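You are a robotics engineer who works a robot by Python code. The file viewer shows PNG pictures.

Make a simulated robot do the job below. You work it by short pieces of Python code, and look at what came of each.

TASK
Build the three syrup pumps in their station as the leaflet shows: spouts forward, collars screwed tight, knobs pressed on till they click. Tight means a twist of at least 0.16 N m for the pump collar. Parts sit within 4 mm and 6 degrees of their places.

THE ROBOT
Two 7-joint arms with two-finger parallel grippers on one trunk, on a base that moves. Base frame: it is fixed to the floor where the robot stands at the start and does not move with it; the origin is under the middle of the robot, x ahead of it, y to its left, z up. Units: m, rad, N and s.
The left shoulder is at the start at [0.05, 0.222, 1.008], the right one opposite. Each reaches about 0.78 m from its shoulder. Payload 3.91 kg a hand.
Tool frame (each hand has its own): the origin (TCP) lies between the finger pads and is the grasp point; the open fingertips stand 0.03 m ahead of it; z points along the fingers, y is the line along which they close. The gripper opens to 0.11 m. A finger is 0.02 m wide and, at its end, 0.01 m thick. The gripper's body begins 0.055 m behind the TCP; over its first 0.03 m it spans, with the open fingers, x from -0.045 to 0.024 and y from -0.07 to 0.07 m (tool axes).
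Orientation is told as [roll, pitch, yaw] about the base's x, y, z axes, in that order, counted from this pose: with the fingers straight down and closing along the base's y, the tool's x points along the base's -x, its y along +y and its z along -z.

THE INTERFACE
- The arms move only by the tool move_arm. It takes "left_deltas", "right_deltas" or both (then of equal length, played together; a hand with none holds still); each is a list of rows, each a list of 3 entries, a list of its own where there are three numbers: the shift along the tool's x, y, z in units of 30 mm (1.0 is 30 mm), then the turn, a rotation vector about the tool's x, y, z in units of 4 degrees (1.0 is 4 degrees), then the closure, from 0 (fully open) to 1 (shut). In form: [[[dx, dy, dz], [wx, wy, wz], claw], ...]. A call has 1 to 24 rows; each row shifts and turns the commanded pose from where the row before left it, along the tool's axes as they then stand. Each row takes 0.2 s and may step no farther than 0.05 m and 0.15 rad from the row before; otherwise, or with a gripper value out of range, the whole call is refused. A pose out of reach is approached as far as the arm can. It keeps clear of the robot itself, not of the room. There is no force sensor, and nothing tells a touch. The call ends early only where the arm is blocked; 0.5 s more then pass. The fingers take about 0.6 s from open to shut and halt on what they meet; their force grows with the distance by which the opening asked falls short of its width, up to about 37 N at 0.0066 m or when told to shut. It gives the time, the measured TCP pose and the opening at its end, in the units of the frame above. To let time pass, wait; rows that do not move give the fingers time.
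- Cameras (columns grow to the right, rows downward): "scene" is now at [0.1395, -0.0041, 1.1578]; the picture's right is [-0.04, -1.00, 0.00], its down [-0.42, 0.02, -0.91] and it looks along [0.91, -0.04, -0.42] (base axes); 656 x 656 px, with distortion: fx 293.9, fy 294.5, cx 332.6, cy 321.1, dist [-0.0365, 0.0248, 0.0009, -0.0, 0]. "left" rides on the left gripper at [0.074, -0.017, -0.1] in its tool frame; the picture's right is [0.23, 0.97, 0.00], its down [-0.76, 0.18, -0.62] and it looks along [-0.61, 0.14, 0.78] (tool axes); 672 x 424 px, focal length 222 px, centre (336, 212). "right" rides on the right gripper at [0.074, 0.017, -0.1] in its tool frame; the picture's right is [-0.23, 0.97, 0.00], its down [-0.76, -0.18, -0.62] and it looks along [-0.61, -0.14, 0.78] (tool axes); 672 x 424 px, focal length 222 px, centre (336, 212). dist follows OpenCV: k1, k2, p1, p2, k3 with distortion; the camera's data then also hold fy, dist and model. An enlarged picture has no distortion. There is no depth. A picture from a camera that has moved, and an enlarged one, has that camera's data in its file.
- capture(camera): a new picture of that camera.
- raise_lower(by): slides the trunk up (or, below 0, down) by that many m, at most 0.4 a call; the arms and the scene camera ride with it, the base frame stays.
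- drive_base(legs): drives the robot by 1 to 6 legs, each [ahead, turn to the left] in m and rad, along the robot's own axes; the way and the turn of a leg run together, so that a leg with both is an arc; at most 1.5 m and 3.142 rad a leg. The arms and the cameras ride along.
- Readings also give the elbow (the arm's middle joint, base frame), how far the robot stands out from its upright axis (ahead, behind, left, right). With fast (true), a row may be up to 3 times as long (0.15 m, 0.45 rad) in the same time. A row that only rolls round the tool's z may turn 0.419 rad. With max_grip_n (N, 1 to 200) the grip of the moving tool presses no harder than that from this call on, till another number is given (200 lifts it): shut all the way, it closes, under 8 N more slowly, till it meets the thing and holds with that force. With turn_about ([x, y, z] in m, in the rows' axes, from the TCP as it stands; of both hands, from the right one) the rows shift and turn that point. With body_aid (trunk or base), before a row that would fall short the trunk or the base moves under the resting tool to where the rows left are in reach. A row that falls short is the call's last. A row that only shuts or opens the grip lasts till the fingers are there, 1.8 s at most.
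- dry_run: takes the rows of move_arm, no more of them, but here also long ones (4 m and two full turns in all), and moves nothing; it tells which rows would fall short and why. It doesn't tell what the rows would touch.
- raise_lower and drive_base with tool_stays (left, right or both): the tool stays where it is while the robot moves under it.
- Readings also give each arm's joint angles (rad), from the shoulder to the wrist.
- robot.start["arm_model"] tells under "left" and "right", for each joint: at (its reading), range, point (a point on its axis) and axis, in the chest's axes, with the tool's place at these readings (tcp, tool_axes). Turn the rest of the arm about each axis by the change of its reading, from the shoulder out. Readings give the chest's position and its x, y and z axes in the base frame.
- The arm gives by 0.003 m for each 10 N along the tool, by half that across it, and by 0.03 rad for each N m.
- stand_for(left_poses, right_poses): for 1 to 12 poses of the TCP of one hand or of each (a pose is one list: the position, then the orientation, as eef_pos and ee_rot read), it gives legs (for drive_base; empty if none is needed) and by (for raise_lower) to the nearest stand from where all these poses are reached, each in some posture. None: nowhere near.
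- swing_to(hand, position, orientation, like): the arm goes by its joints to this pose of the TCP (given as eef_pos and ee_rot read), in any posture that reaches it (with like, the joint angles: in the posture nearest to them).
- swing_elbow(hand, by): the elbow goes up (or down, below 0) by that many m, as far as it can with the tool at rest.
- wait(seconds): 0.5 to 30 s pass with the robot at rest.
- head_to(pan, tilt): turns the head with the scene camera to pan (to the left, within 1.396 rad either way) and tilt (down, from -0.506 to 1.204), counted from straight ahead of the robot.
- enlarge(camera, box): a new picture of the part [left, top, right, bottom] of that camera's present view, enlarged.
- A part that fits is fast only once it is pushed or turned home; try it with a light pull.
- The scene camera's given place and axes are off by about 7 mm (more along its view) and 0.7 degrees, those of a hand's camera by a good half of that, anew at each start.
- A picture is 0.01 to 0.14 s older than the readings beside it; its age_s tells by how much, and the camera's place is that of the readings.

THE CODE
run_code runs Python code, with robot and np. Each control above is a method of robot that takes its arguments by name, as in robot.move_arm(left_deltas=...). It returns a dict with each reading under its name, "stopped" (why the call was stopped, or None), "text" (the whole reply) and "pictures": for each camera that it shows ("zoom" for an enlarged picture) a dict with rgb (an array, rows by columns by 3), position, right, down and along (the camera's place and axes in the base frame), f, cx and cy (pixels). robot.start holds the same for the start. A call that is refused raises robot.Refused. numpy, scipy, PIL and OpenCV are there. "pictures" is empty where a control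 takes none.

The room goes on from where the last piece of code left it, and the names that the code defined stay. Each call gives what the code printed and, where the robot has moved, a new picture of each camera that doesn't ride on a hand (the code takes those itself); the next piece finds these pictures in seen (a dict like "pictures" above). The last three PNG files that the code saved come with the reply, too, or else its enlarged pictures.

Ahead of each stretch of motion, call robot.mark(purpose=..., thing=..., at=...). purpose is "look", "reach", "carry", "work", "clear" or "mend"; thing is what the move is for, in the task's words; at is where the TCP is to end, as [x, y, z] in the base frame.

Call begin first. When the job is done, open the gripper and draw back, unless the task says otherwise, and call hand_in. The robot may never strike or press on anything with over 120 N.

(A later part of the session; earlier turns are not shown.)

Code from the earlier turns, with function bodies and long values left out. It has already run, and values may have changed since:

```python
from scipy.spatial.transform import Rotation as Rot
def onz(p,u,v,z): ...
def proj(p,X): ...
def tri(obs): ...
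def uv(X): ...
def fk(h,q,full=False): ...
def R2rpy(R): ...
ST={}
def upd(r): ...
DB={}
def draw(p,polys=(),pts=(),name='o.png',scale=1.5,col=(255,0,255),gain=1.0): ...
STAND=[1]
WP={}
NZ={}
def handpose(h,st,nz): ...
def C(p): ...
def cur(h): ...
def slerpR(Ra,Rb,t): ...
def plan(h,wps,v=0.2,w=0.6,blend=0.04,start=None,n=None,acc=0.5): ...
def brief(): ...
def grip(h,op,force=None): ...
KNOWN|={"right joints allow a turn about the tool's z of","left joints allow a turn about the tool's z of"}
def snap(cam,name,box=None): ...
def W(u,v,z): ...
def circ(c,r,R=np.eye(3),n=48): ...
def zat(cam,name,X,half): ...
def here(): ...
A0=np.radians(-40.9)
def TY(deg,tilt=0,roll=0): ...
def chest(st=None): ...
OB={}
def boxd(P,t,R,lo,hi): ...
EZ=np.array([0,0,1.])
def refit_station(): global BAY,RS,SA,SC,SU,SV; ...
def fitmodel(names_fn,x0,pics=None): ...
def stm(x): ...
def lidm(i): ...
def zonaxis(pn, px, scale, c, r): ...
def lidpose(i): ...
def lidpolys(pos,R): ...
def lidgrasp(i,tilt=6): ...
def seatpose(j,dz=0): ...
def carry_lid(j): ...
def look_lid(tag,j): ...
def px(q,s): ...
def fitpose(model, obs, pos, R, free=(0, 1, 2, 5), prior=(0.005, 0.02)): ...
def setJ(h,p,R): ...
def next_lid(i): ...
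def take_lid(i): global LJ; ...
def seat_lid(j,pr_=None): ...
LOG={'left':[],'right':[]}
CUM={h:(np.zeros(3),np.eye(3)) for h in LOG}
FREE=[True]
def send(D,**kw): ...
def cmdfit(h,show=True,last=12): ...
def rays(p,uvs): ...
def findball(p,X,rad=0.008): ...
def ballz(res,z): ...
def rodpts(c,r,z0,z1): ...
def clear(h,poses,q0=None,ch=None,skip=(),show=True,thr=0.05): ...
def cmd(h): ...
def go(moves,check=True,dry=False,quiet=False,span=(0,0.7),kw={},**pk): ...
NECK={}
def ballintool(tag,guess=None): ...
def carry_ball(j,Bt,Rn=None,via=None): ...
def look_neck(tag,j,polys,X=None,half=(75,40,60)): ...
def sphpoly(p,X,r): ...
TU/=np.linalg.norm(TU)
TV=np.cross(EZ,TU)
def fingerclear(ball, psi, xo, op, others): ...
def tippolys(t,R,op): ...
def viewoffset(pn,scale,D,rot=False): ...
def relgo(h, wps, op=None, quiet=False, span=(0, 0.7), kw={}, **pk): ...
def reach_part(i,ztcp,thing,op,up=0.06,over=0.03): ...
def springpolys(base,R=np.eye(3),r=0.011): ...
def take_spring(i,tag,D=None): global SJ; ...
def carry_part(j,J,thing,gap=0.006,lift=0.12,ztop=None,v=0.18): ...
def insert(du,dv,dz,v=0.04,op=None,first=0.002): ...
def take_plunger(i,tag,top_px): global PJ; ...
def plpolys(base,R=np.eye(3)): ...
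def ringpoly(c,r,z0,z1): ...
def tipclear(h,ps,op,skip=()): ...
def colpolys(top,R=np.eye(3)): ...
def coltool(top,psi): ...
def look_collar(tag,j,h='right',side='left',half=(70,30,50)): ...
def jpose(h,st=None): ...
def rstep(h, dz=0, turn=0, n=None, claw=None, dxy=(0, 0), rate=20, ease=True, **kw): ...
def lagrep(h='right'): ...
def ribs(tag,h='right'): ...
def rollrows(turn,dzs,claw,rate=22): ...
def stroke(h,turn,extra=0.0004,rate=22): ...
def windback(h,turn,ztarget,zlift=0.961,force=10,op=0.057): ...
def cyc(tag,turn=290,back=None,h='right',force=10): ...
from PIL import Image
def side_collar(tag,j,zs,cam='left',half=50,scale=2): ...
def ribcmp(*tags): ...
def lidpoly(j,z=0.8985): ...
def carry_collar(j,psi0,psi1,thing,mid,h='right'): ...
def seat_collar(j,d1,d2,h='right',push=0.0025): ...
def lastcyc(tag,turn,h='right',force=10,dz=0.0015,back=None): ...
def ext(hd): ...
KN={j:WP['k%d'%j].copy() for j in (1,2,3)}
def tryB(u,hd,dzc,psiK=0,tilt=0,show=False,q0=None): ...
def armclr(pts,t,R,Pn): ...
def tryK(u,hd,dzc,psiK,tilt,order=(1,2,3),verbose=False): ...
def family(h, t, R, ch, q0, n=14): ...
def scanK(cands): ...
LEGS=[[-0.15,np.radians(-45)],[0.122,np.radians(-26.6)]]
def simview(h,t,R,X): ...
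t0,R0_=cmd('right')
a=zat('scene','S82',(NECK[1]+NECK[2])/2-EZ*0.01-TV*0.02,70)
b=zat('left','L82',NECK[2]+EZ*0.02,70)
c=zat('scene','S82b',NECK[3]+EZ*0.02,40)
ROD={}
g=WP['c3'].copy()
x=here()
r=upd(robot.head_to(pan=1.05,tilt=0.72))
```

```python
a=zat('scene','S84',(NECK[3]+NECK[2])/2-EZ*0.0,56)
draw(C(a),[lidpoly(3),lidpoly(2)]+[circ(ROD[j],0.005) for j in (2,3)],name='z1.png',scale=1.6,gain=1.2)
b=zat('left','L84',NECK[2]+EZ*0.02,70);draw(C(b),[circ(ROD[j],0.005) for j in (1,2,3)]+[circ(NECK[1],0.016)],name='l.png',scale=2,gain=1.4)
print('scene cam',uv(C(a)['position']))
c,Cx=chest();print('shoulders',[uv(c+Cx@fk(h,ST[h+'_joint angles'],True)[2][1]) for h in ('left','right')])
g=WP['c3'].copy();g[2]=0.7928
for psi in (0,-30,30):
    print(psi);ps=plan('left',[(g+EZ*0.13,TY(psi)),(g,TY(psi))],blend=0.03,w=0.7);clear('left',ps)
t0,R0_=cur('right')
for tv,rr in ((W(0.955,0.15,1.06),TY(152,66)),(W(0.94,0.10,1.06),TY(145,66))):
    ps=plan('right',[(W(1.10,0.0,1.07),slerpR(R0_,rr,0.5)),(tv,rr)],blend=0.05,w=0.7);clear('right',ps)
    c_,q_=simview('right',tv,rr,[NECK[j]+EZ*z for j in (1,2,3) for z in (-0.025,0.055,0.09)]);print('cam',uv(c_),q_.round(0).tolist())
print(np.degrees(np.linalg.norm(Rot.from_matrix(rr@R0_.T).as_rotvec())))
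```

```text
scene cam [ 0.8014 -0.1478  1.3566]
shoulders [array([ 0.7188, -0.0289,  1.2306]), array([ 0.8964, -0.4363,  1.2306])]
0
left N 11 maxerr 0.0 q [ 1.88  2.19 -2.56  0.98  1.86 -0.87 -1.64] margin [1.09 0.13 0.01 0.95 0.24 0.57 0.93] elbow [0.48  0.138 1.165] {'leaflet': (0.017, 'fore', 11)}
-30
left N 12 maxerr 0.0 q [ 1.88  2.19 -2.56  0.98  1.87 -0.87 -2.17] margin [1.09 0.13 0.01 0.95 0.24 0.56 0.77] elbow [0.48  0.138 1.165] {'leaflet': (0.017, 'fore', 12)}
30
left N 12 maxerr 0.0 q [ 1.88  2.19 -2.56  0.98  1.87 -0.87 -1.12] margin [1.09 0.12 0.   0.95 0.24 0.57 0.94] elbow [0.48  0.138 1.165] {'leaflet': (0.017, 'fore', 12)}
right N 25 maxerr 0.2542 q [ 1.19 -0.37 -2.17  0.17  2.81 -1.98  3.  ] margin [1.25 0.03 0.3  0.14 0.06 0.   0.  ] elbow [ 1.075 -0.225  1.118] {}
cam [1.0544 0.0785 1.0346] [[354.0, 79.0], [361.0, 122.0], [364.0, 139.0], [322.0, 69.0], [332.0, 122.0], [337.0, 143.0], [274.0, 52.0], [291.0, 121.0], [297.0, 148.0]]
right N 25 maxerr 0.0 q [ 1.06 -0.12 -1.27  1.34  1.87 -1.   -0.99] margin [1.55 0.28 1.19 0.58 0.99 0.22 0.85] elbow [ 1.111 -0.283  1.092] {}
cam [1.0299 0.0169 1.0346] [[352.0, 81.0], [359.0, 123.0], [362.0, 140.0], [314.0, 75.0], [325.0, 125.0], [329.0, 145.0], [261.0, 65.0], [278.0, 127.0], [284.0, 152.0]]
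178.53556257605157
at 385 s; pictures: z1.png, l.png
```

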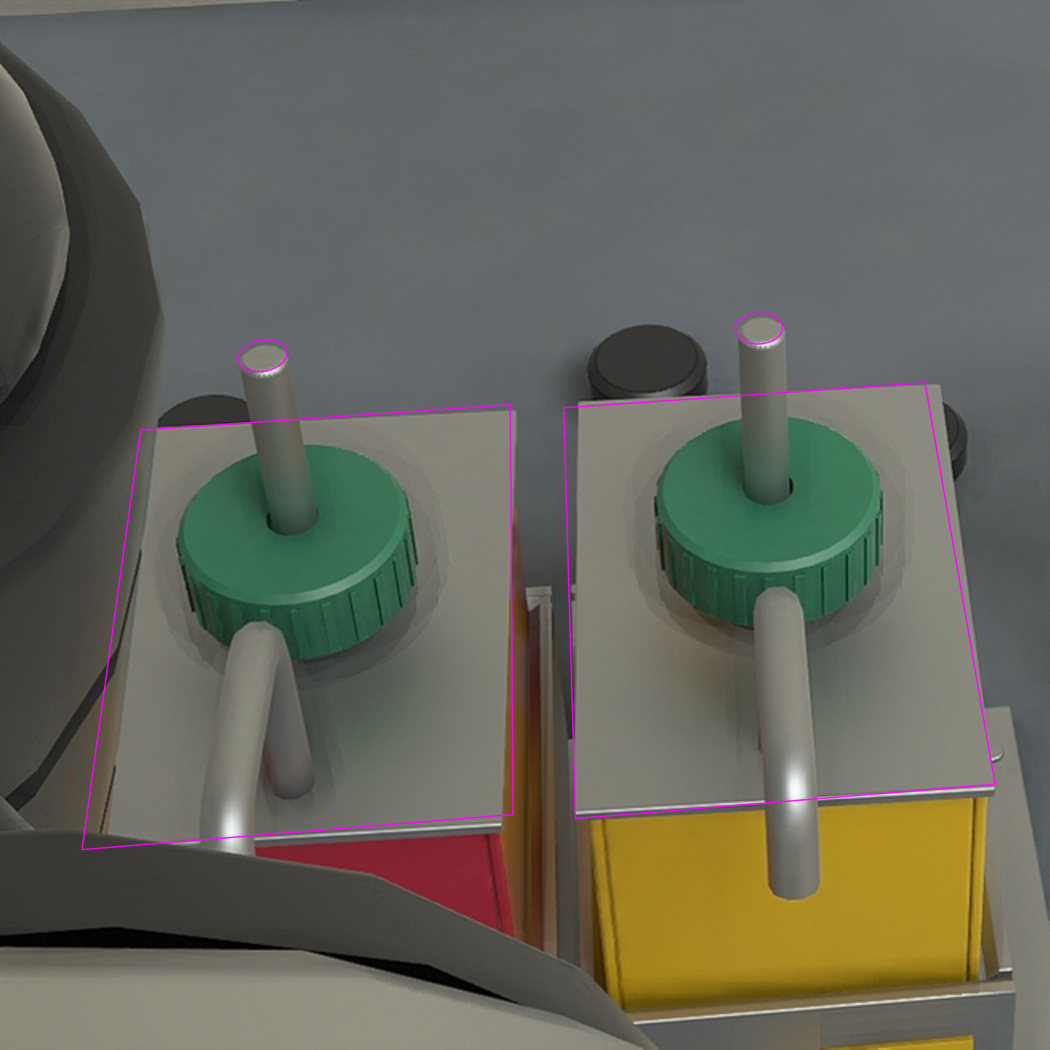

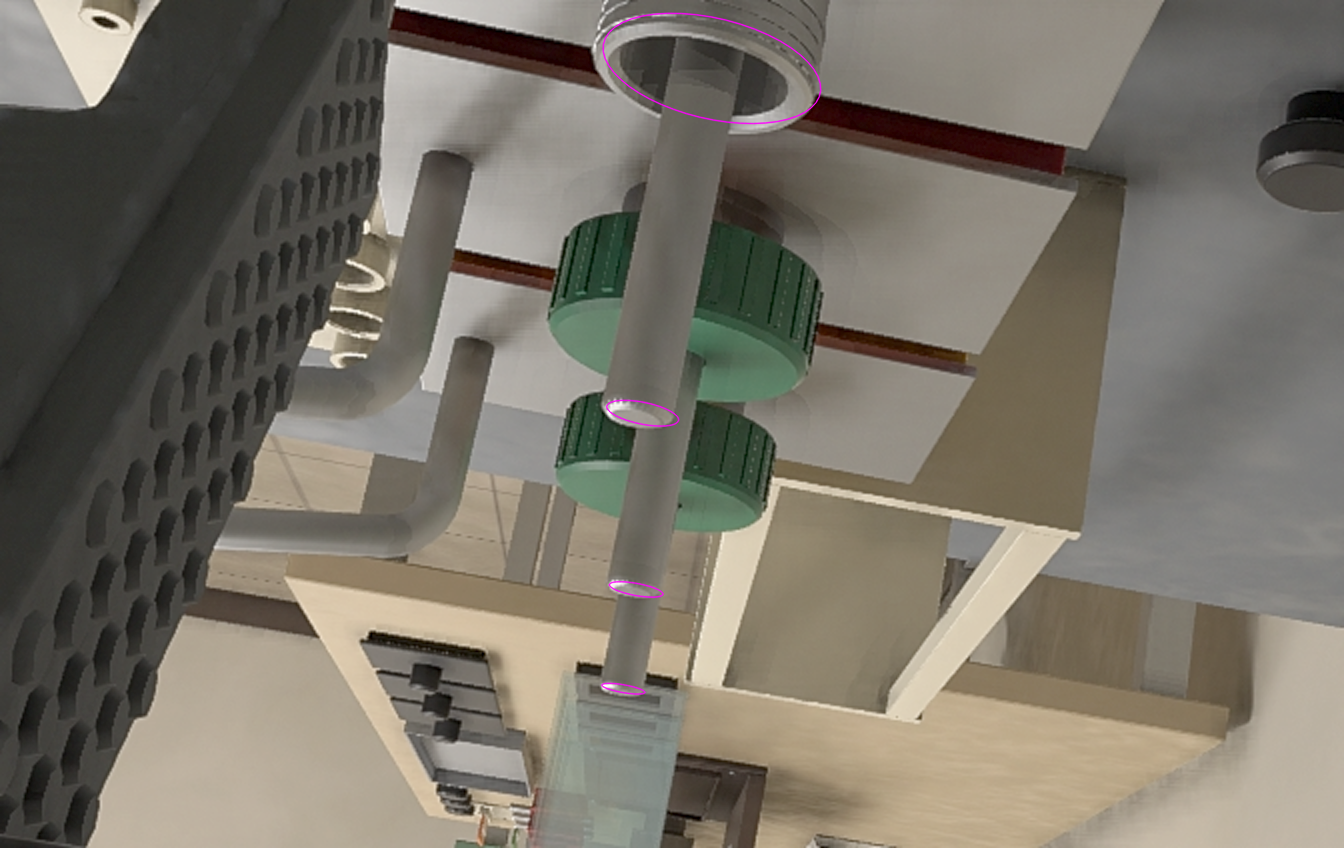

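```python
ch=chest()
Fm=family('left',g,TY(0),ch,[1.88,2.19,-2.5,0.98,1.86,-0.87,-1.64])
for i,q,w in Fm: print(i,q.round(2),uv(w[3]).round(3),round(armclr(w,g,TY(0),OB['leaflet']),3))
t,R=cur('left');print('now')
Fn=family('left',t,R,ch,ST['left_joint angles'])
ps=plan('left',[(g+EZ*0.13,TY(0)),(g,TY(0))],blend=0.03,w=0.7)
for i,q,w in Fn:
    print(i,q.round(2),uv(w[3]).round(3),end=' -> ');clear('left',ps,q0=q)
```

```text
0 [ 1.89  2.2  -2.55  0.98  1.84 -0.88 -1.64] [0.48  0.136 1.163] 0.016
0 [ 1.89  2.2  -2.55  0.98  1.84 -0.88 -1.64] [0.48  0.136 1.163] 0.016
1 [ 1.95  2.26 -2.47  0.98  1.7  -0.95 -1.62] [0.477 0.125 1.149] 0.007
2 [ 2.03  2.31 -2.39  0.98  1.56 -1.02 -1.61] [0.476 0.115 1.134] -0.003
3 [ 2.1   2.36 -2.3   0.98  1.43 -1.1  -1.62] [0.478 0.106 1.117] -0.014
4 [ 2.18  2.41 -2.21  0.98  1.29 -1.17 -1.64] [0.482 0.098 1.1  ] -0.024
5 [ 2.26  2.45 -2.12  0.98  1.16 -1.24 -1.67] [0.49  0.092 1.083] -0.034
6 [ 2.35  2.49 -2.03  0.98  1.03 -1.31 -1.7 ] [0.499 0.088 1.066] -0.044
7 [ 2.43  2.52 -1.94  0.98  0.9  -1.38 -1.75] [0.51  0.086 1.051] -0.046
8 [ 2.52  2.54 -1.85  0.98  0.77 -1.43 -1.8 ] [0.523 0.087 1.037] -0.043
9 [ 2.6   2.56 -1.75  0.98  0.63 -1.48 -1.86] [0.538 0.089 1.025] -0.033
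now
-1 [ 1.21  2.41 -2.04  1.06  2.77 -1.43 -2.15] [0.452 0.086 1.297] -> left N 11 maxerr 0.0 q [ 1.87  2.19 -2.56  0.98  1.87 -0.86 -1.64] margin [1.09 0.16 0.   0.95 0.1  0.61 0.86] elbow [0.481 0.138 1.166] {'leaflet': (0.018, 'fore', 11)}
0 [ 1.3   2.44 -1.97  1.06  2.63 -1.46 -2.08] [0.444 0.076 1.281] -> left N 11 maxerr 0.0 q [ 1.88  2.19 -2.56  0.98  1.86 -0.87 -1.64] margin [1.09 0.13 0.01 0.95 0.24 0.57 0.93] elbow [0.48  0.138 1.165] {'leaflet': (0.017, 'fore', 11)}
0 [ 1.3   2.44 -1.97  1.06  2.63 -1.46 -2.08] [0.444 0.076 1.281] -> left N 11 maxerr 0.0 q [ 1.88  2.19 -2.56  0.98  1.86 -0.87 -1.64] margin [1.09 0.13 0.01 0.95 0.24 0.57 0.93] elbow [0.48  0.138 1.165] {'leaflet': (0.017, 'fore', 11)}
1 [ 1.39  2.47 -1.9   1.06  2.49 -1.51 -2.01] [0.438 0.067 1.264] -> left N 11 maxerr 0.0 q [ 1.88  2.19 -2.56  0.98  1.87 -0.86 -1.64] margin [1.09 0.1  0.   0.95 0.38 0.53 0.99] elbow [0.481 0.138 1.165] {'leaflet': (0.018, 'fore', 11)}
2 [ 1.48  2.49 -1.82  1.06  2.36 -1.56 -1.95] [0.435 0.061 1.245] -> left N 11 maxerr 0.0 q [ 1.88  2.19 -2.56  0.98  1.86 -0.87 -1.64] margin [1.09 0.08 0.01 0.95 0.52 0.47 1.06] elbow [0.48  0.138 1.165] {'leaflet': (0.017, 'fore', 11)}
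3 [ 1.58  2.51 -1.74  1.06  2.23 -1.62 -1.9 ] [0.433 0.056 1.225] -> left N 11 maxerr 0.0 q [ 1.93  2.24 -2.5   0.98  1.75 -0.92 -1.63] margin [1.04 0.06 0.07 0.95 0.65 0.41 1.11] elbow [0.478 0.129 1.154] {'leaflet': (0.01, 'fore', 11)}
4 [ 1.68  2.52 -1.66  1.06  2.09 -1.69 -1.86] [0.433 0.054 1.205] -> left N 11 maxerr 0.0 q [ 2.02  2.31 -2.39  0.98  1.57 -1.01 -1.61] margin [0.95 0.05 0.17 0.95 0.79 0.34 1.15] elbow [0.476 0.116 1.135] {'leaflet': (-0.002, 'fore', 11)}
5 [ 1.77  2.52 -1.58  1.06  1.96 -1.76 -1.82] [0.436 0.054 1.184] -> left N 11 maxerr 0.0 q [ 2.11  2.37 -2.29  0.98  1.41 -1.1  -1.62] margin [0.86 0.04 0.27 0.95 0.92 0.27 1.19] elbow [0.478 0.105 1.116] {'leaflet': (-0.015, 'fore', 11)}
6 [ 1.87  2.52 -1.5   1.06  1.83 -1.84 -1.79] [0.441 0.057 1.164] -> left N 11 maxerr 0.0 q [ 2.2   2.42 -2.2   0.98  1.27 -1.18 -1.64] margin [0.77 0.04 0.37 0.95 1.05 0.19 1.21] elbow [0.484 0.097 1.097] {'leaflet': (-0.026, 'fore', 11)}
7 [ 1.97  2.51 -1.42  1.06  1.7  -1.92 -1.78] [0.448 0.062 1.145] -> left N 11 maxerr 0.0 q [ 2.28  2.46 -2.1   0.98  1.14 -1.26 -1.67] margin [0.69 0.04 0.46 0.95 1.18 0.11 1.23] elbow [0.491 0.091 1.08 ] {'leaflet': (-0.036, 'fore', 11)}
8 [ 2.06  2.49 -1.34  1.06  1.57 -2.   -1.77] [0.457 0.069 1.128] -> left N 11 maxerr 0.0 q [ 2.36  2.49 -2.02  0.98  1.01 -1.32 -1.71] margin [0.61 0.05 0.55 0.95 1.31 0.03 1.23] elbow [0.5   0.088 1.064] {'leaflet': (-0.045, 'fore', 11)}
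at 385 s; pictures: none, as the robot has not moved
```

```python
def armpts(h,st):
    Cx=np.array(st['chest axes'],float).T;return np.array(st['chest position'])+fk(h,st[h+'_joint angles'],True)[2]@Cx.T
def cappoly(p,a,b,r,n=12):
    out=[];c=p['position']
    for s in (1,-1):
        L=[]
        for k in np.linspace(0,1,n):
            X=a+(b-a)*k;nn=np.cross(b-a,X-c);nn/=np.linalg.norm(nn);L.append(X+s*r*nn)
        out.append(np.array(L))
    return out
p=C('tmp81');pts=armpts('right',DB['tmp81']['st'])
draw(p,cappoly(p,pts[3],pts[5],0.05)+cappoly(p,pts[3],pts[5],0.035)+cappoly(p,pts[3],pts[5],0.0),pts=[pts[3],pts[5]],name='o.png',scale=2)
im=Image.open('o.png');im.crop((320,300,1200,720)).resize((1320,630)).save('o.png')
print([n for n in DB if DB[n]['cam']=='scene' and DB[n]['f']<300][-12:])
```

```text
['S63_full', 'S64_full', 'S72_full', 'S73_full', 'S75_full', 'S80a_full', 'S80b_full', 'tmp81', 'S82_full', 'S82b_full', 'S83_full', 'S84_full']
at 385 s; pictures: o.png
```

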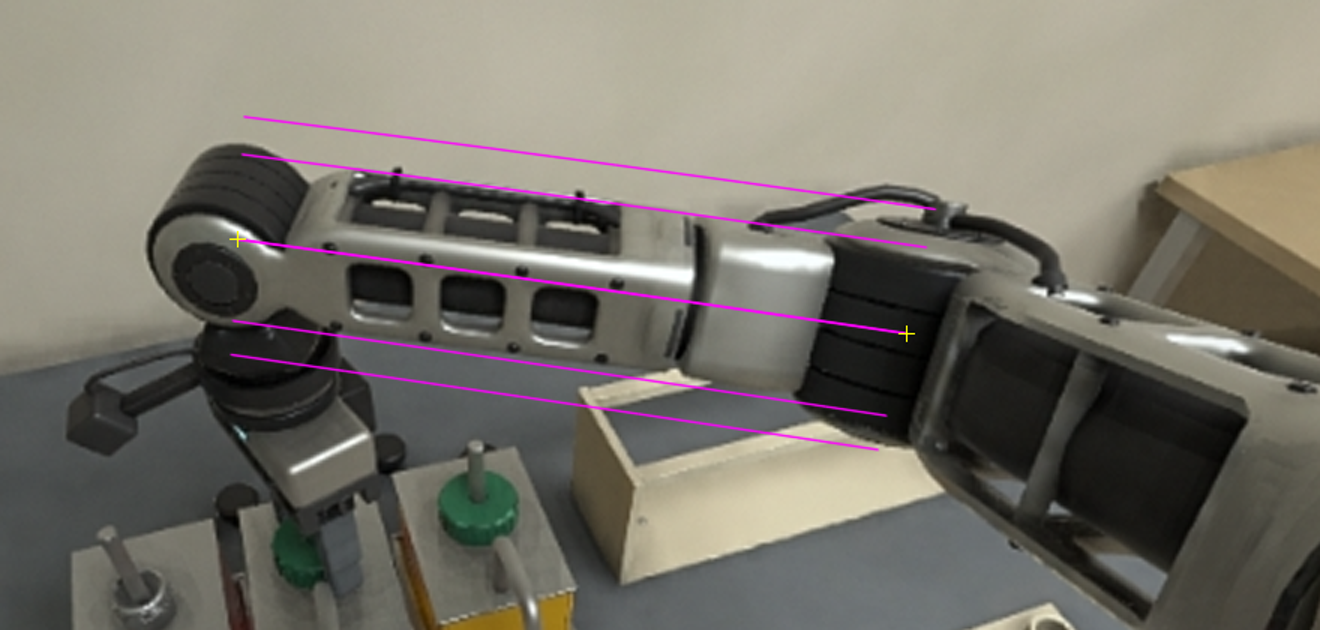

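```python
RV_=TY(145,66);TV_=W(0.94,0.10,1.06)
RL=TY(30)
wR=[(W(1.10,-0.03,1.07),TY(55,28)),(TV_,RV_)]
wL=[(g+EZ*0.14,RL),(g+EZ*0.04,RL)]
clear('right',plan('right',wR,blend=0.05,w=0.7));clear('left',plan('left',wL,blend=0.04,w=0.7))
FREE[0]=True
robot.mark(purpose='reach',thing='green collar for the maple pump',at=g.tolist())
NR=len(plan('right',wR,blend=0.05,w=0.7))-1
r=go({'left':(wL,0.07),'right':(wR,0.09)},blend=0.045,w=0.7)
p=zat('left','L85',WP['c3'],120);draw(C(p),colpolys(WP['c3']),name='l.png',scale=2,gain=1.2)
p=zat('right','R85',W(0.62,0.25,0.99),112)
pts=armpts('left',ST)
draw(C(p),[circ(ROD[j],0.005) for j in (1,2,3)]+[circ(NECK[1],0.016)]+cappoly(C(p),pts[3],pts[5],0.035),name='r.png',scale=2,gain=1.3)
print('clear now',armclr(pts,*cur('left'),OB['leaflet']))
clear('left',plan('left',[(g,RL)],v=0.06))
```

```text
right N 26 maxerr 0.0 q [ 1.09 -0.11 -1.3   1.34  1.92 -0.96 -1.01] margin [1.46 0.29 1.07 0.55 0.94 0.21 0.86] elbow [ 1.116 -0.284  1.099] {}
left N 11 maxerr 0.0 q [ 1.3   1.97 -2.56  1.11  2.59 -0.64 -1.35] margin [1.67 0.12 0.   1.04 0.24 0.57 0.94] elbow [0.51  0.184 1.243] {}
left uvz [0.4466 0.3595 0.832 ] rpy [ 0.12 -0.27 29.89] op 0.0705 elbow [0.49  0.165 1.23 ] q [1.442, 2.063, -2.513, 1.121, 2.299, -0.71, -1.21] t 391.0
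right uvz [0.9393 0.101  1.0612] rpy [  0.25 -66.17 144.44] op 0.0904 elbow [ 1.117 -0.282  1.099] q [1.089, -0.11, -1.306, 1.346, 1.922, -0.958, -0.998] t 391.0
clear now 0.06304986294281452
left N 6 maxerr 0.0 q [ 1.87  2.19 -2.56  0.98  1.88 -0.86 -1.12] margin [1.1  0.37 0.   0.95 0.56 1.15 1.79] elbow [0.481 0.139 1.166] {'leaflet': (0.018, 'fore', 6)}
at 391 s; pictures: scene, l.png, r.png
```

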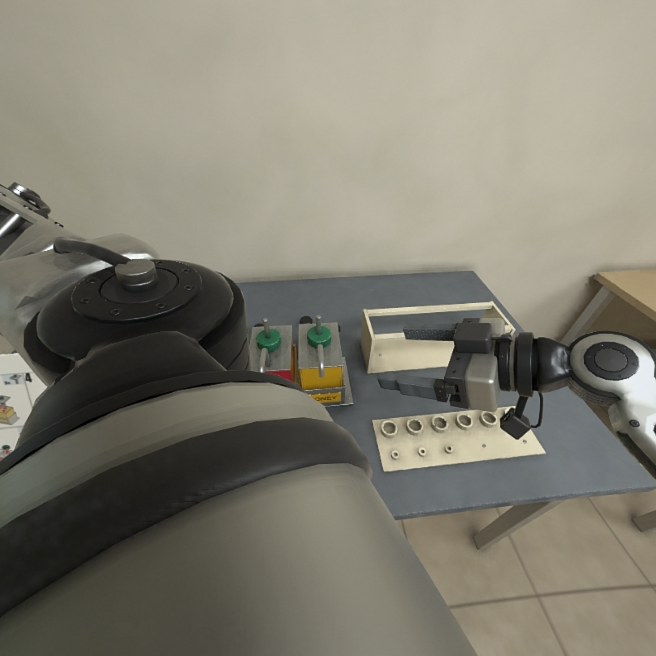

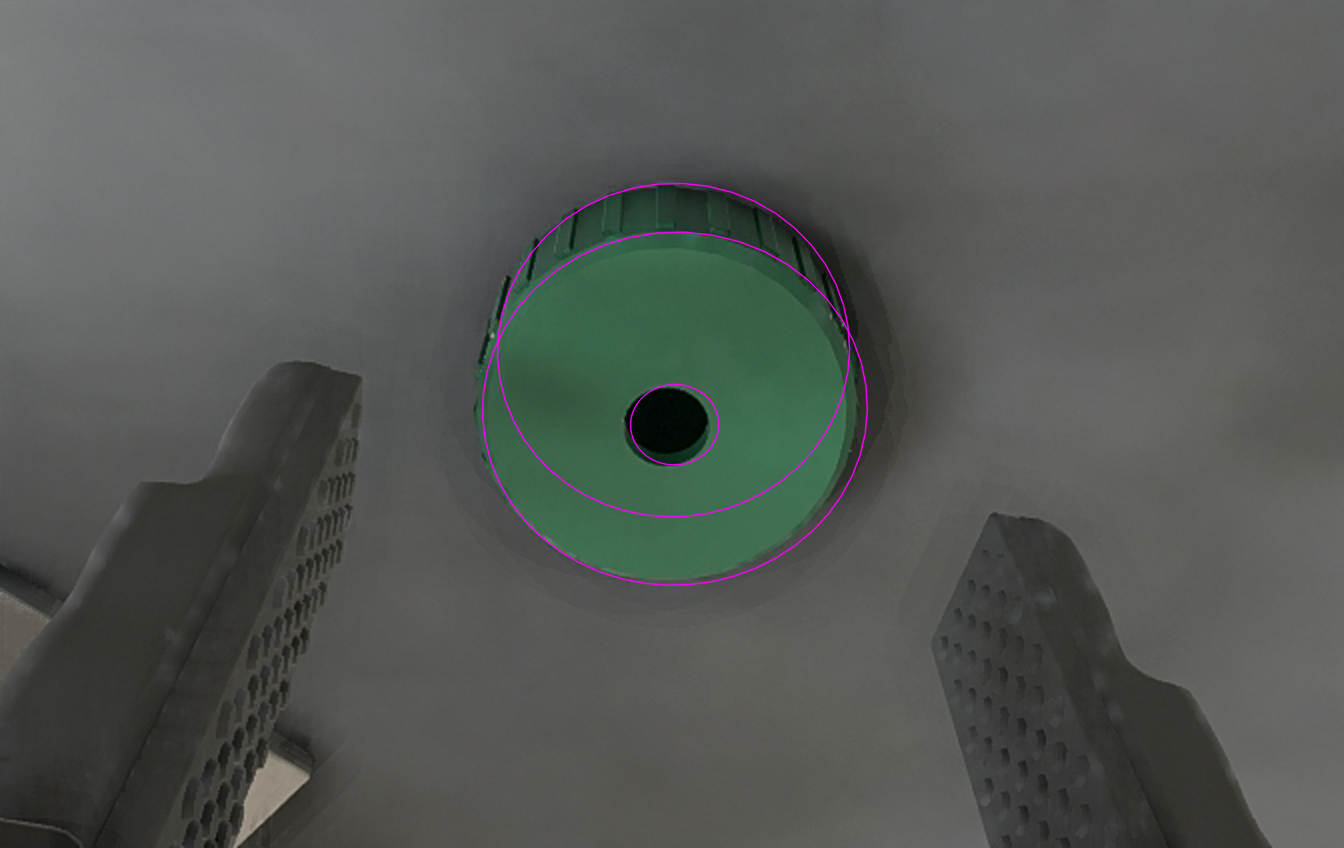

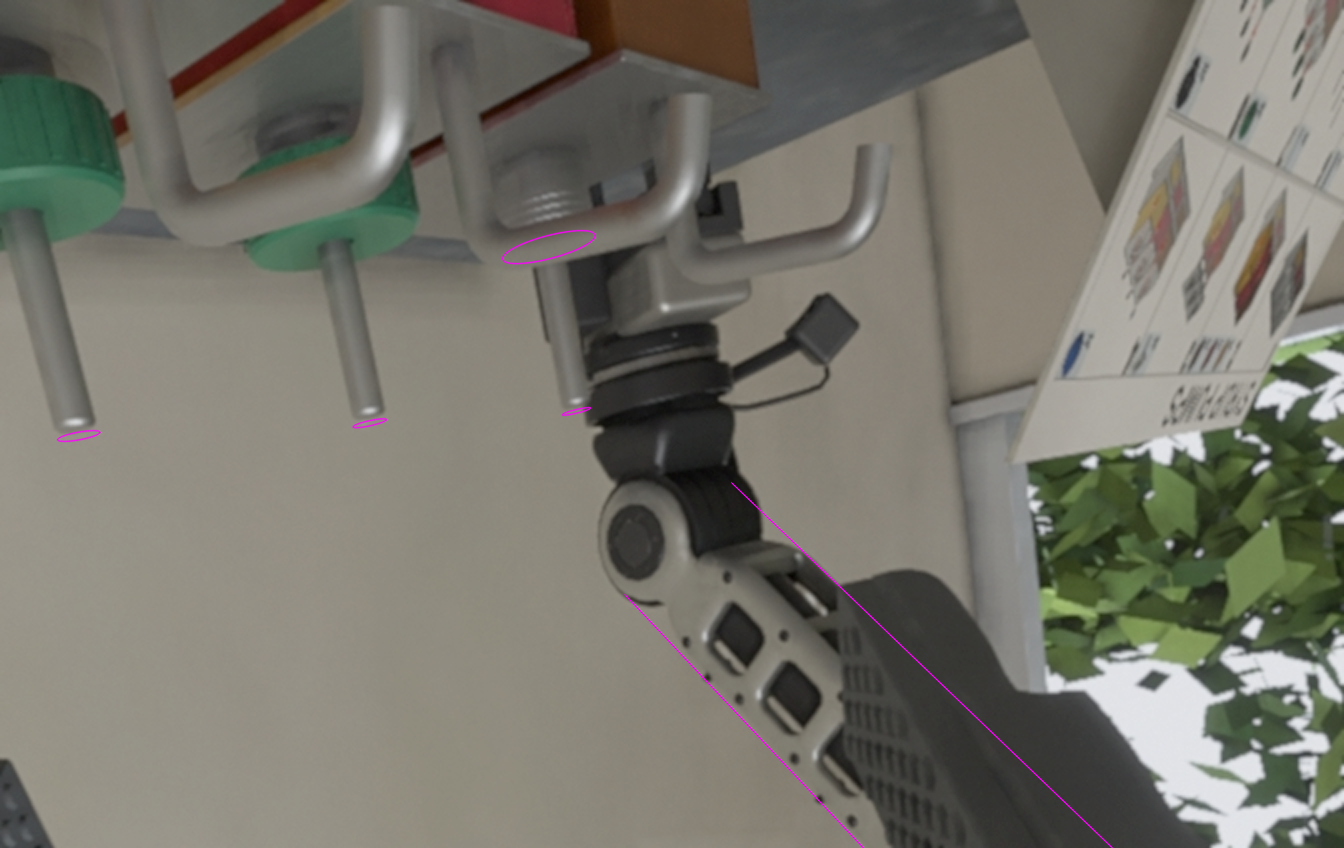

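```python
print('leaflet corner px',proj(C('R85'),W(0.485,0.20,1.024))*2)
ctop=onz(C('L85'),*px((667,426),2),0.7788);print(uv(ctop))
tg=ctop.copy();tg[2]=0.7940
relgo('left',[(tg+EZ*0.02,RL),(tg,RL)],op=0.06,v=0.05,blend=0.004)
pts=armpts('left',ST);print('clear now',armclr(pts,*cur('left'),OB['leaflet']),uv(pts[3]))
grip('left',0,force=10)
p=zat('left','L86',ctop,120);t,R=handpose('left',ST,NZ)
CT=R.T@(ctop-t);print('collar in tool',CT);CT[1]=0
draw(C(p),colpolys(t+R@CT),name='l.png',scale=2,gain=1.2)
p=zat('right','R86',W(0.62,0.25,0.99),112)
```

```text
leaflet corner px [[985.8401 470.2285]]
[0.4463 0.3587 0.7788]
left uvz [0.4451 0.3593 0.7949] rpy [-0.16  0.42 30.22] op 0.0596 lag [-0.6 -0.2  0.6] q [1.85, 2.192, -2.539, 1.002, 1.862, -0.874, -1.1] t 392.9
clear now 0.019260617617009368 [0.478  0.1383 1.1666]
left opening 0.048
collar in tool [-0.0003 -0.0008  0.0156]
at 394 s; pictures: scene, l.png
```

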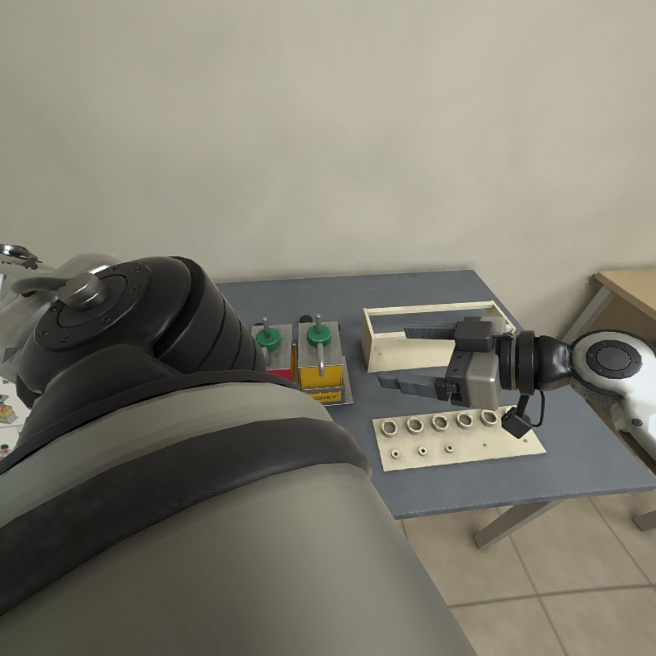

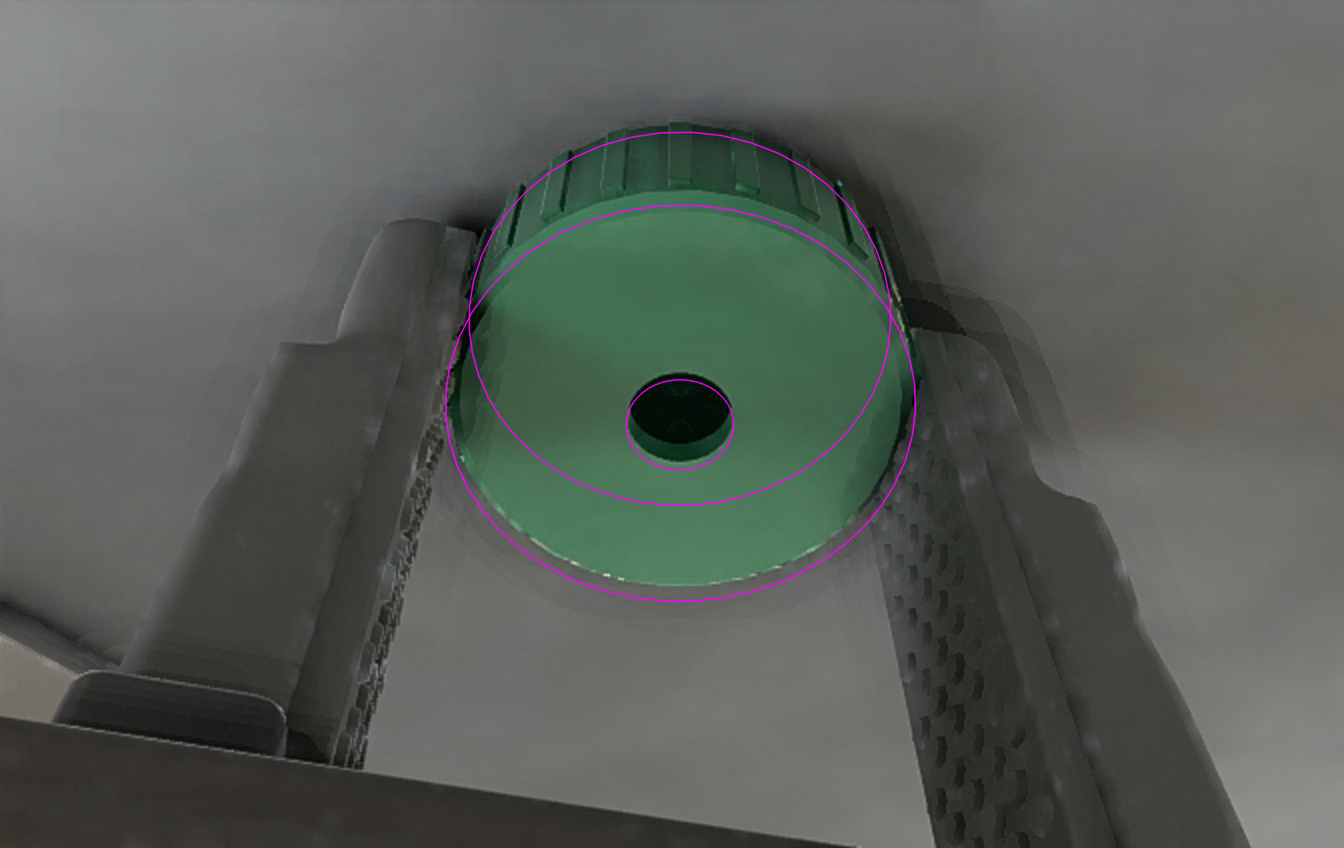

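```python
ctop2=onz(C('L86'),*px((680,417),2),0.7788);t,R=handpose('left',ST,NZ);CT=R.T@(ctop2-t);print(CT)
def carry_collar_L(psi1,dry=True):
    h='left';t0,R0_=cmd(h);tb,Rb=coltool(ROD[1]+EZ*0.008,psi1)
    f=lambda a:TY(30+(psi1-30)*a)
    wps=[(t0+EZ*0.04,None),(W(0.47,0.35,0.97),f(0.35)),(W(0.53,0.33,1.035),f(0.7)),(np.array([tb[0],tb[1],1.035]),Rb),(tb,Rb)]
    ps_=plan(h,wps,blend=0.022,start=(t0,R0_),w=0.7);q=clear(h,ps_)
    low=min([(round(float(boxd(Pn,t,R,[-0.025,-0.04,0.0],[0.025,0.04,0.035])),4),n,i) for i,(t,R) in enumerate(ps_[:-1]) for n,Pn in OB.items() if n!='rod1']);print('part clearance',low)
    if dry:
        tg=NECK[1]+EZ*0.03
        q=clear(h,[(tb,Rb),(tg,Rb)],q0=q,skip=['rod1'])
        q=clear(h,[(tg,TY(a)) for a in np.arange(psi1,psi1-301,-10)],q0=q,skip=['rod1'])
    return go({h:(wps,None)},blend=0.022,w=0.7,dry=dry)
carry_collar_L(208)
```

```text
[ 0.0008 -0.0002  0.0156]
left N 27 maxerr 0.0 q [ 0.36  2.43 -1.52  2.05  2.33 -0.55  2.43] margin [1.16 0.05 0.06 0.46 0.5  1.01 0.58] elbow [0.567 0.134 1.427] {'leaflet': (0.024, 'fore', 1)}
part clearance (0.014, 'pumps', 26)
left N 1 maxerr 0.0 q [ 0.31  2.29 -1.56  2.01  2.28 -0.42  2.47] margin [1.46 0.28 1.01 0.51 0.58 1.59 0.53] elbow [0.573 0.168 1.4  ] {'pumps': (0.049, 'body', 1)}
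left N 30 maxerr 0.0 q [ 1.05  2.34 -1.78  2.01  1.69 -0.9  -2.43] margin [1.5  0.23 0.79 0.51 0.64 1.11 0.57] elbow [0.472 0.113 1.32 ] {'pumps': (0.049, 'body', 1), 'rod2': (0.041, 'body', 10)}
DRY: 27 every row is in reach
at 394 s; pictures: scene
```

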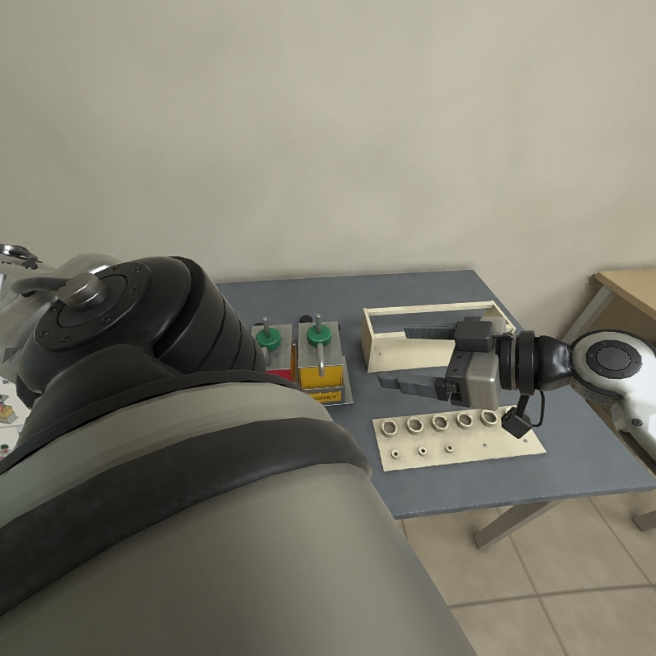

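```python
robot.mark(purpose='carry',thing='green collar for the maple pump',at=coltool(NECK[1]+EZ*0.0157,215)[0].tolist())
carry_collar_L(215,dry=False)
def look_collar_L(tag):
    snap('left','tmp'+tag);t,R=handpose('left',ST,NZ);top=t+R@CT;Rr=R@np.diag([1,-1,-1])
    print('collar top',uv(top),'d',((uv(top)-uv(ROD[1]))*1000).round(1),'psi',np.degrees(R2rpy(R)-[0,0,A0]))
    po=colpolys(top,Rr)+[circ(ROD[1],0.005),circ(NECK[1],0.016)]
    pr=zat('left','L'+tag,top,70);draw(C(pr),po,name='l.png',scale=1.5,gain=1.2)
    pl=zat('right','R'+tag,top-EZ*0.025,40);draw(C(pl),po,name='r.png',scale=1.5,gain=1.3)
look_collar_L('87')
```

```text
left N 28 maxerr 0.0 q [ 0.33  2.43 -1.51  2.05  2.37 -0.54  2.51] margin [1.16 0.04 0.06 0.46 0.46 1.02 0.49] elbow [0.573 0.137 1.429] {'leaflet': (0.024, 'fore', 1)}
part clearance (0.014, 'pumps', 27)
left uvz [0.6115 0.2905 0.9979] rpy [ -0.13  -0.03 215.23] op 0.048 elbow [0.55  0.129 1.418] q [0.459, 2.419, -1.543, 2.049, 2.19, -0.6, 2.655] t 400.6
collar top [0.6117 0.2908 0.9818] d [-0.6 -1.5  6.3] psi [ -0.1344  -0.005  215.2392]
at 401 s; pictures: scene, l.png, r.png
```

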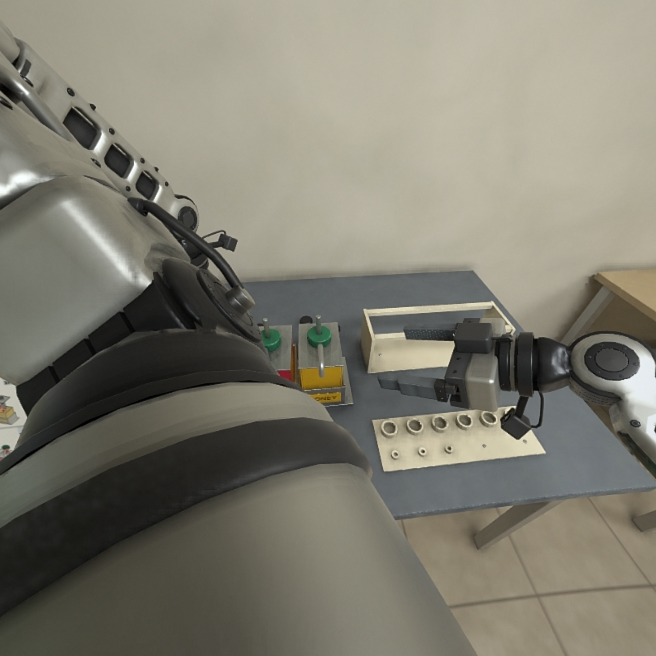

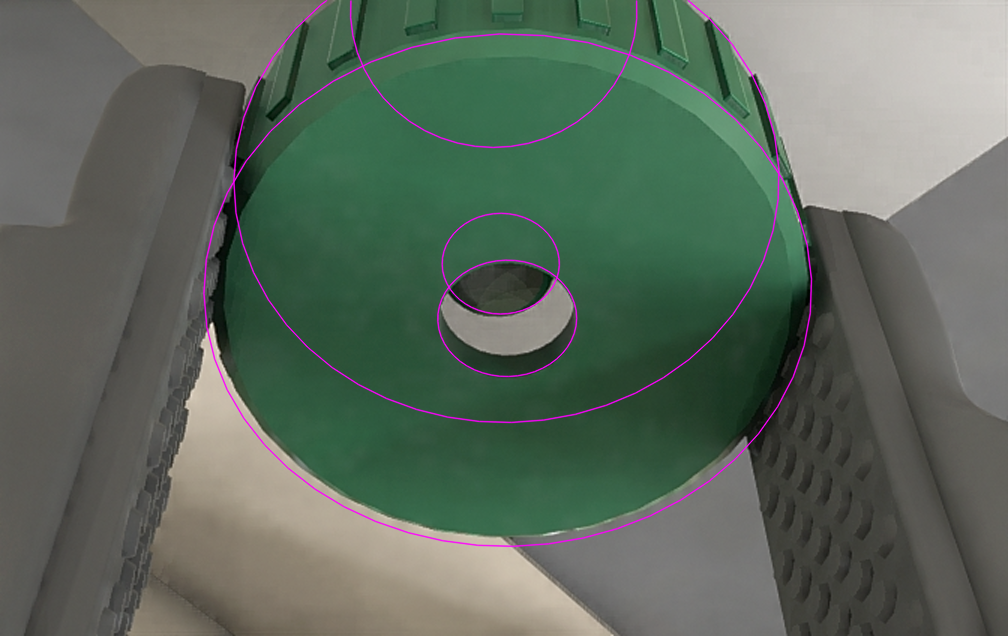

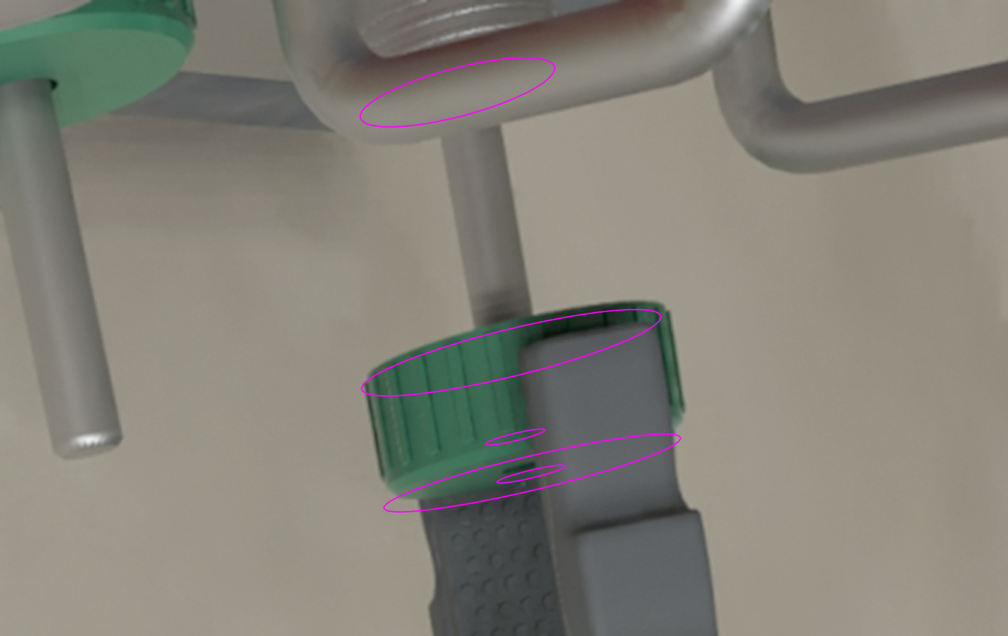

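```python
seat_collar(1,(0.0003,0.0012),(-0.0002,0.0013),h='left')
HBL=[231,123,451,262]
a=snap('left','L88',HBL)
pl=zat('right','R88',NECK[1]+EZ*0.02,40);draw(C(pl),[circ(NECK[1]+EZ*0.0157,0.0235),circ(ROD[1],0.005)],name='r.png',scale=1.5,gain=1.3)
Image.fromarray(a['rgb']).save('l.png')
```

```text
uvz [0.6113 0.2917 0.9545] psi [ -0.25   0.03 215.06] lag mm [-0.3 -0.8  2.1] rot lag mrad [ 3.2 -0.6  1.1] op 0.048 q [0.419, 2.288, -1.599, 2.007, 2.136, -0.476, 2.702] t 402.5
at 403 s; pictures: scene, r.png, l.png
```

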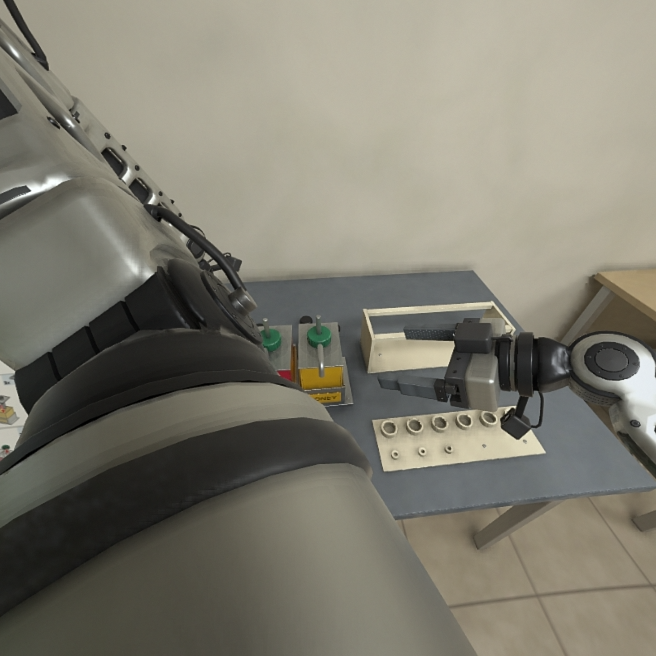

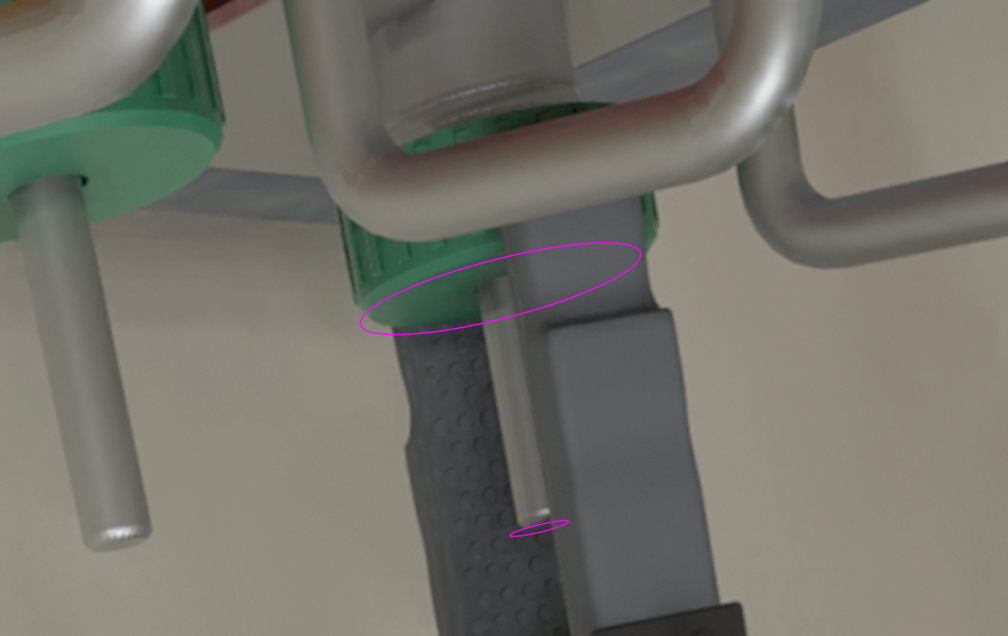

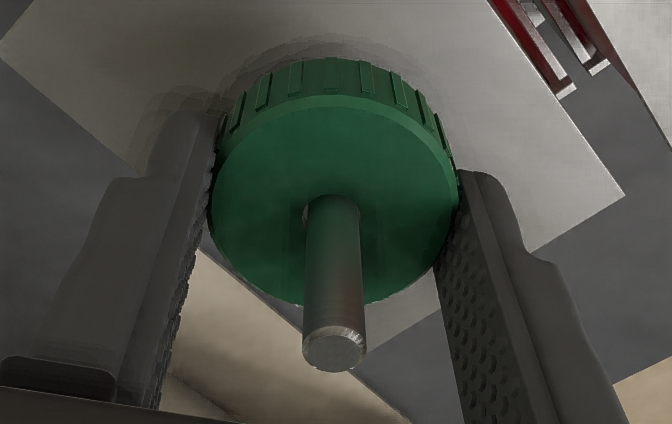

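```python
HB=HBL
o=robot.dry_run(left_deltas=rollrows(300,lambda s:s*0.002,1.0));print(o['text'])
assert 'would fall short' not in o['text']
robot.mark(purpose='work',thing='screw the collar on the maple pump',at=list(map(float,NECK[1]+EZ*0.022)))
z0=jpose('left')[0][2]
stroke('left',300,extra=-0.0008);d=z0-jpose('left')[0][2];print('descent',d)
a=snap('left','L89b',HB)
pl=zat('right','R89',NECK[1]+EZ*0.02,40);draw(C(pl),[circ(NECK[1]+EZ*0.0132,0.0235),circ(ROD[1],0.005)],name='r.png',scale=1.5,gain=1.3)
assert d>0.0014 and not ST['stopped']
cyc('L90',300,h='left');assert not ST['stopped'];cyc('L91',300,h='left')
pl=zat('right','R91',NECK[1]+EZ*0.02,40);draw(C(pl),[circ(NECK[1]+EZ*0.0082,0.0235),circ(ROD[1],0.005)],name='r2.png',scale=1.5,gain=1.3)
ribcmp('L91a','L91b')
```

```text
every row is in reach
uvz [0.6121 0.2919 0.9513] psi [ -0.15  -0.1  -85.04] lag mm [ 0.5 -0.7  0.6] rot lag mrad [-0.8  3.5 -0.7] op 0.048 q [1.065, 2.334, -1.787, 2.002, 1.677, -0.904, -2.304] t 405.9
descent 0.003193806034593294
uvz [0.6121 0.2921 0.9518] psi [ -0.04  -0.08 215.33] lag mm [ 0.4 -0.5  0.4] rot lag mrad [-0.1  1.5  5.2] op 0.0573 q [0.332, 2.278, -1.573, 2.004, 2.236, -0.426, 2.635] t 410.0
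uvz [0.6114 0.2926 0.9497] psi [ -0.04  -0.18 -85.02] lag mm [-0.3  0.1  1.2] rot lag mrad [-3.2  2.6 -1. ] op 0.0482 q [1.045, 2.323, -1.792, 1.997, 1.686, -0.88, -2.306] t 414.3
descent mm 2.29
uvz [0.6126 0.2945 0.9504] psi [ -0.07  -0.22 215.08] lag mm [0.8 1.6 0.7] rot lag mrad [0.7 3.5 0.3] op 0.0571 q [0.269, 2.274, -1.545, 1.995, 2.321, -0.405, 2.569] t 418.3
uvz [0.6121 0.2937 0.948 ] psi [ -0.     0.34 -85.09] lag mm [0.2 0.8 1.1] rot lag mrad [ 3.9 -3.7 -2.6] op 0.0482 q [1.014, 2.321, -1.785, 2.0, 1.691, -0.85, -2.302] t 422.6
descent mm 2.64
at 423 s; pictures: scene, r.png, r2.png, ribs.png
```

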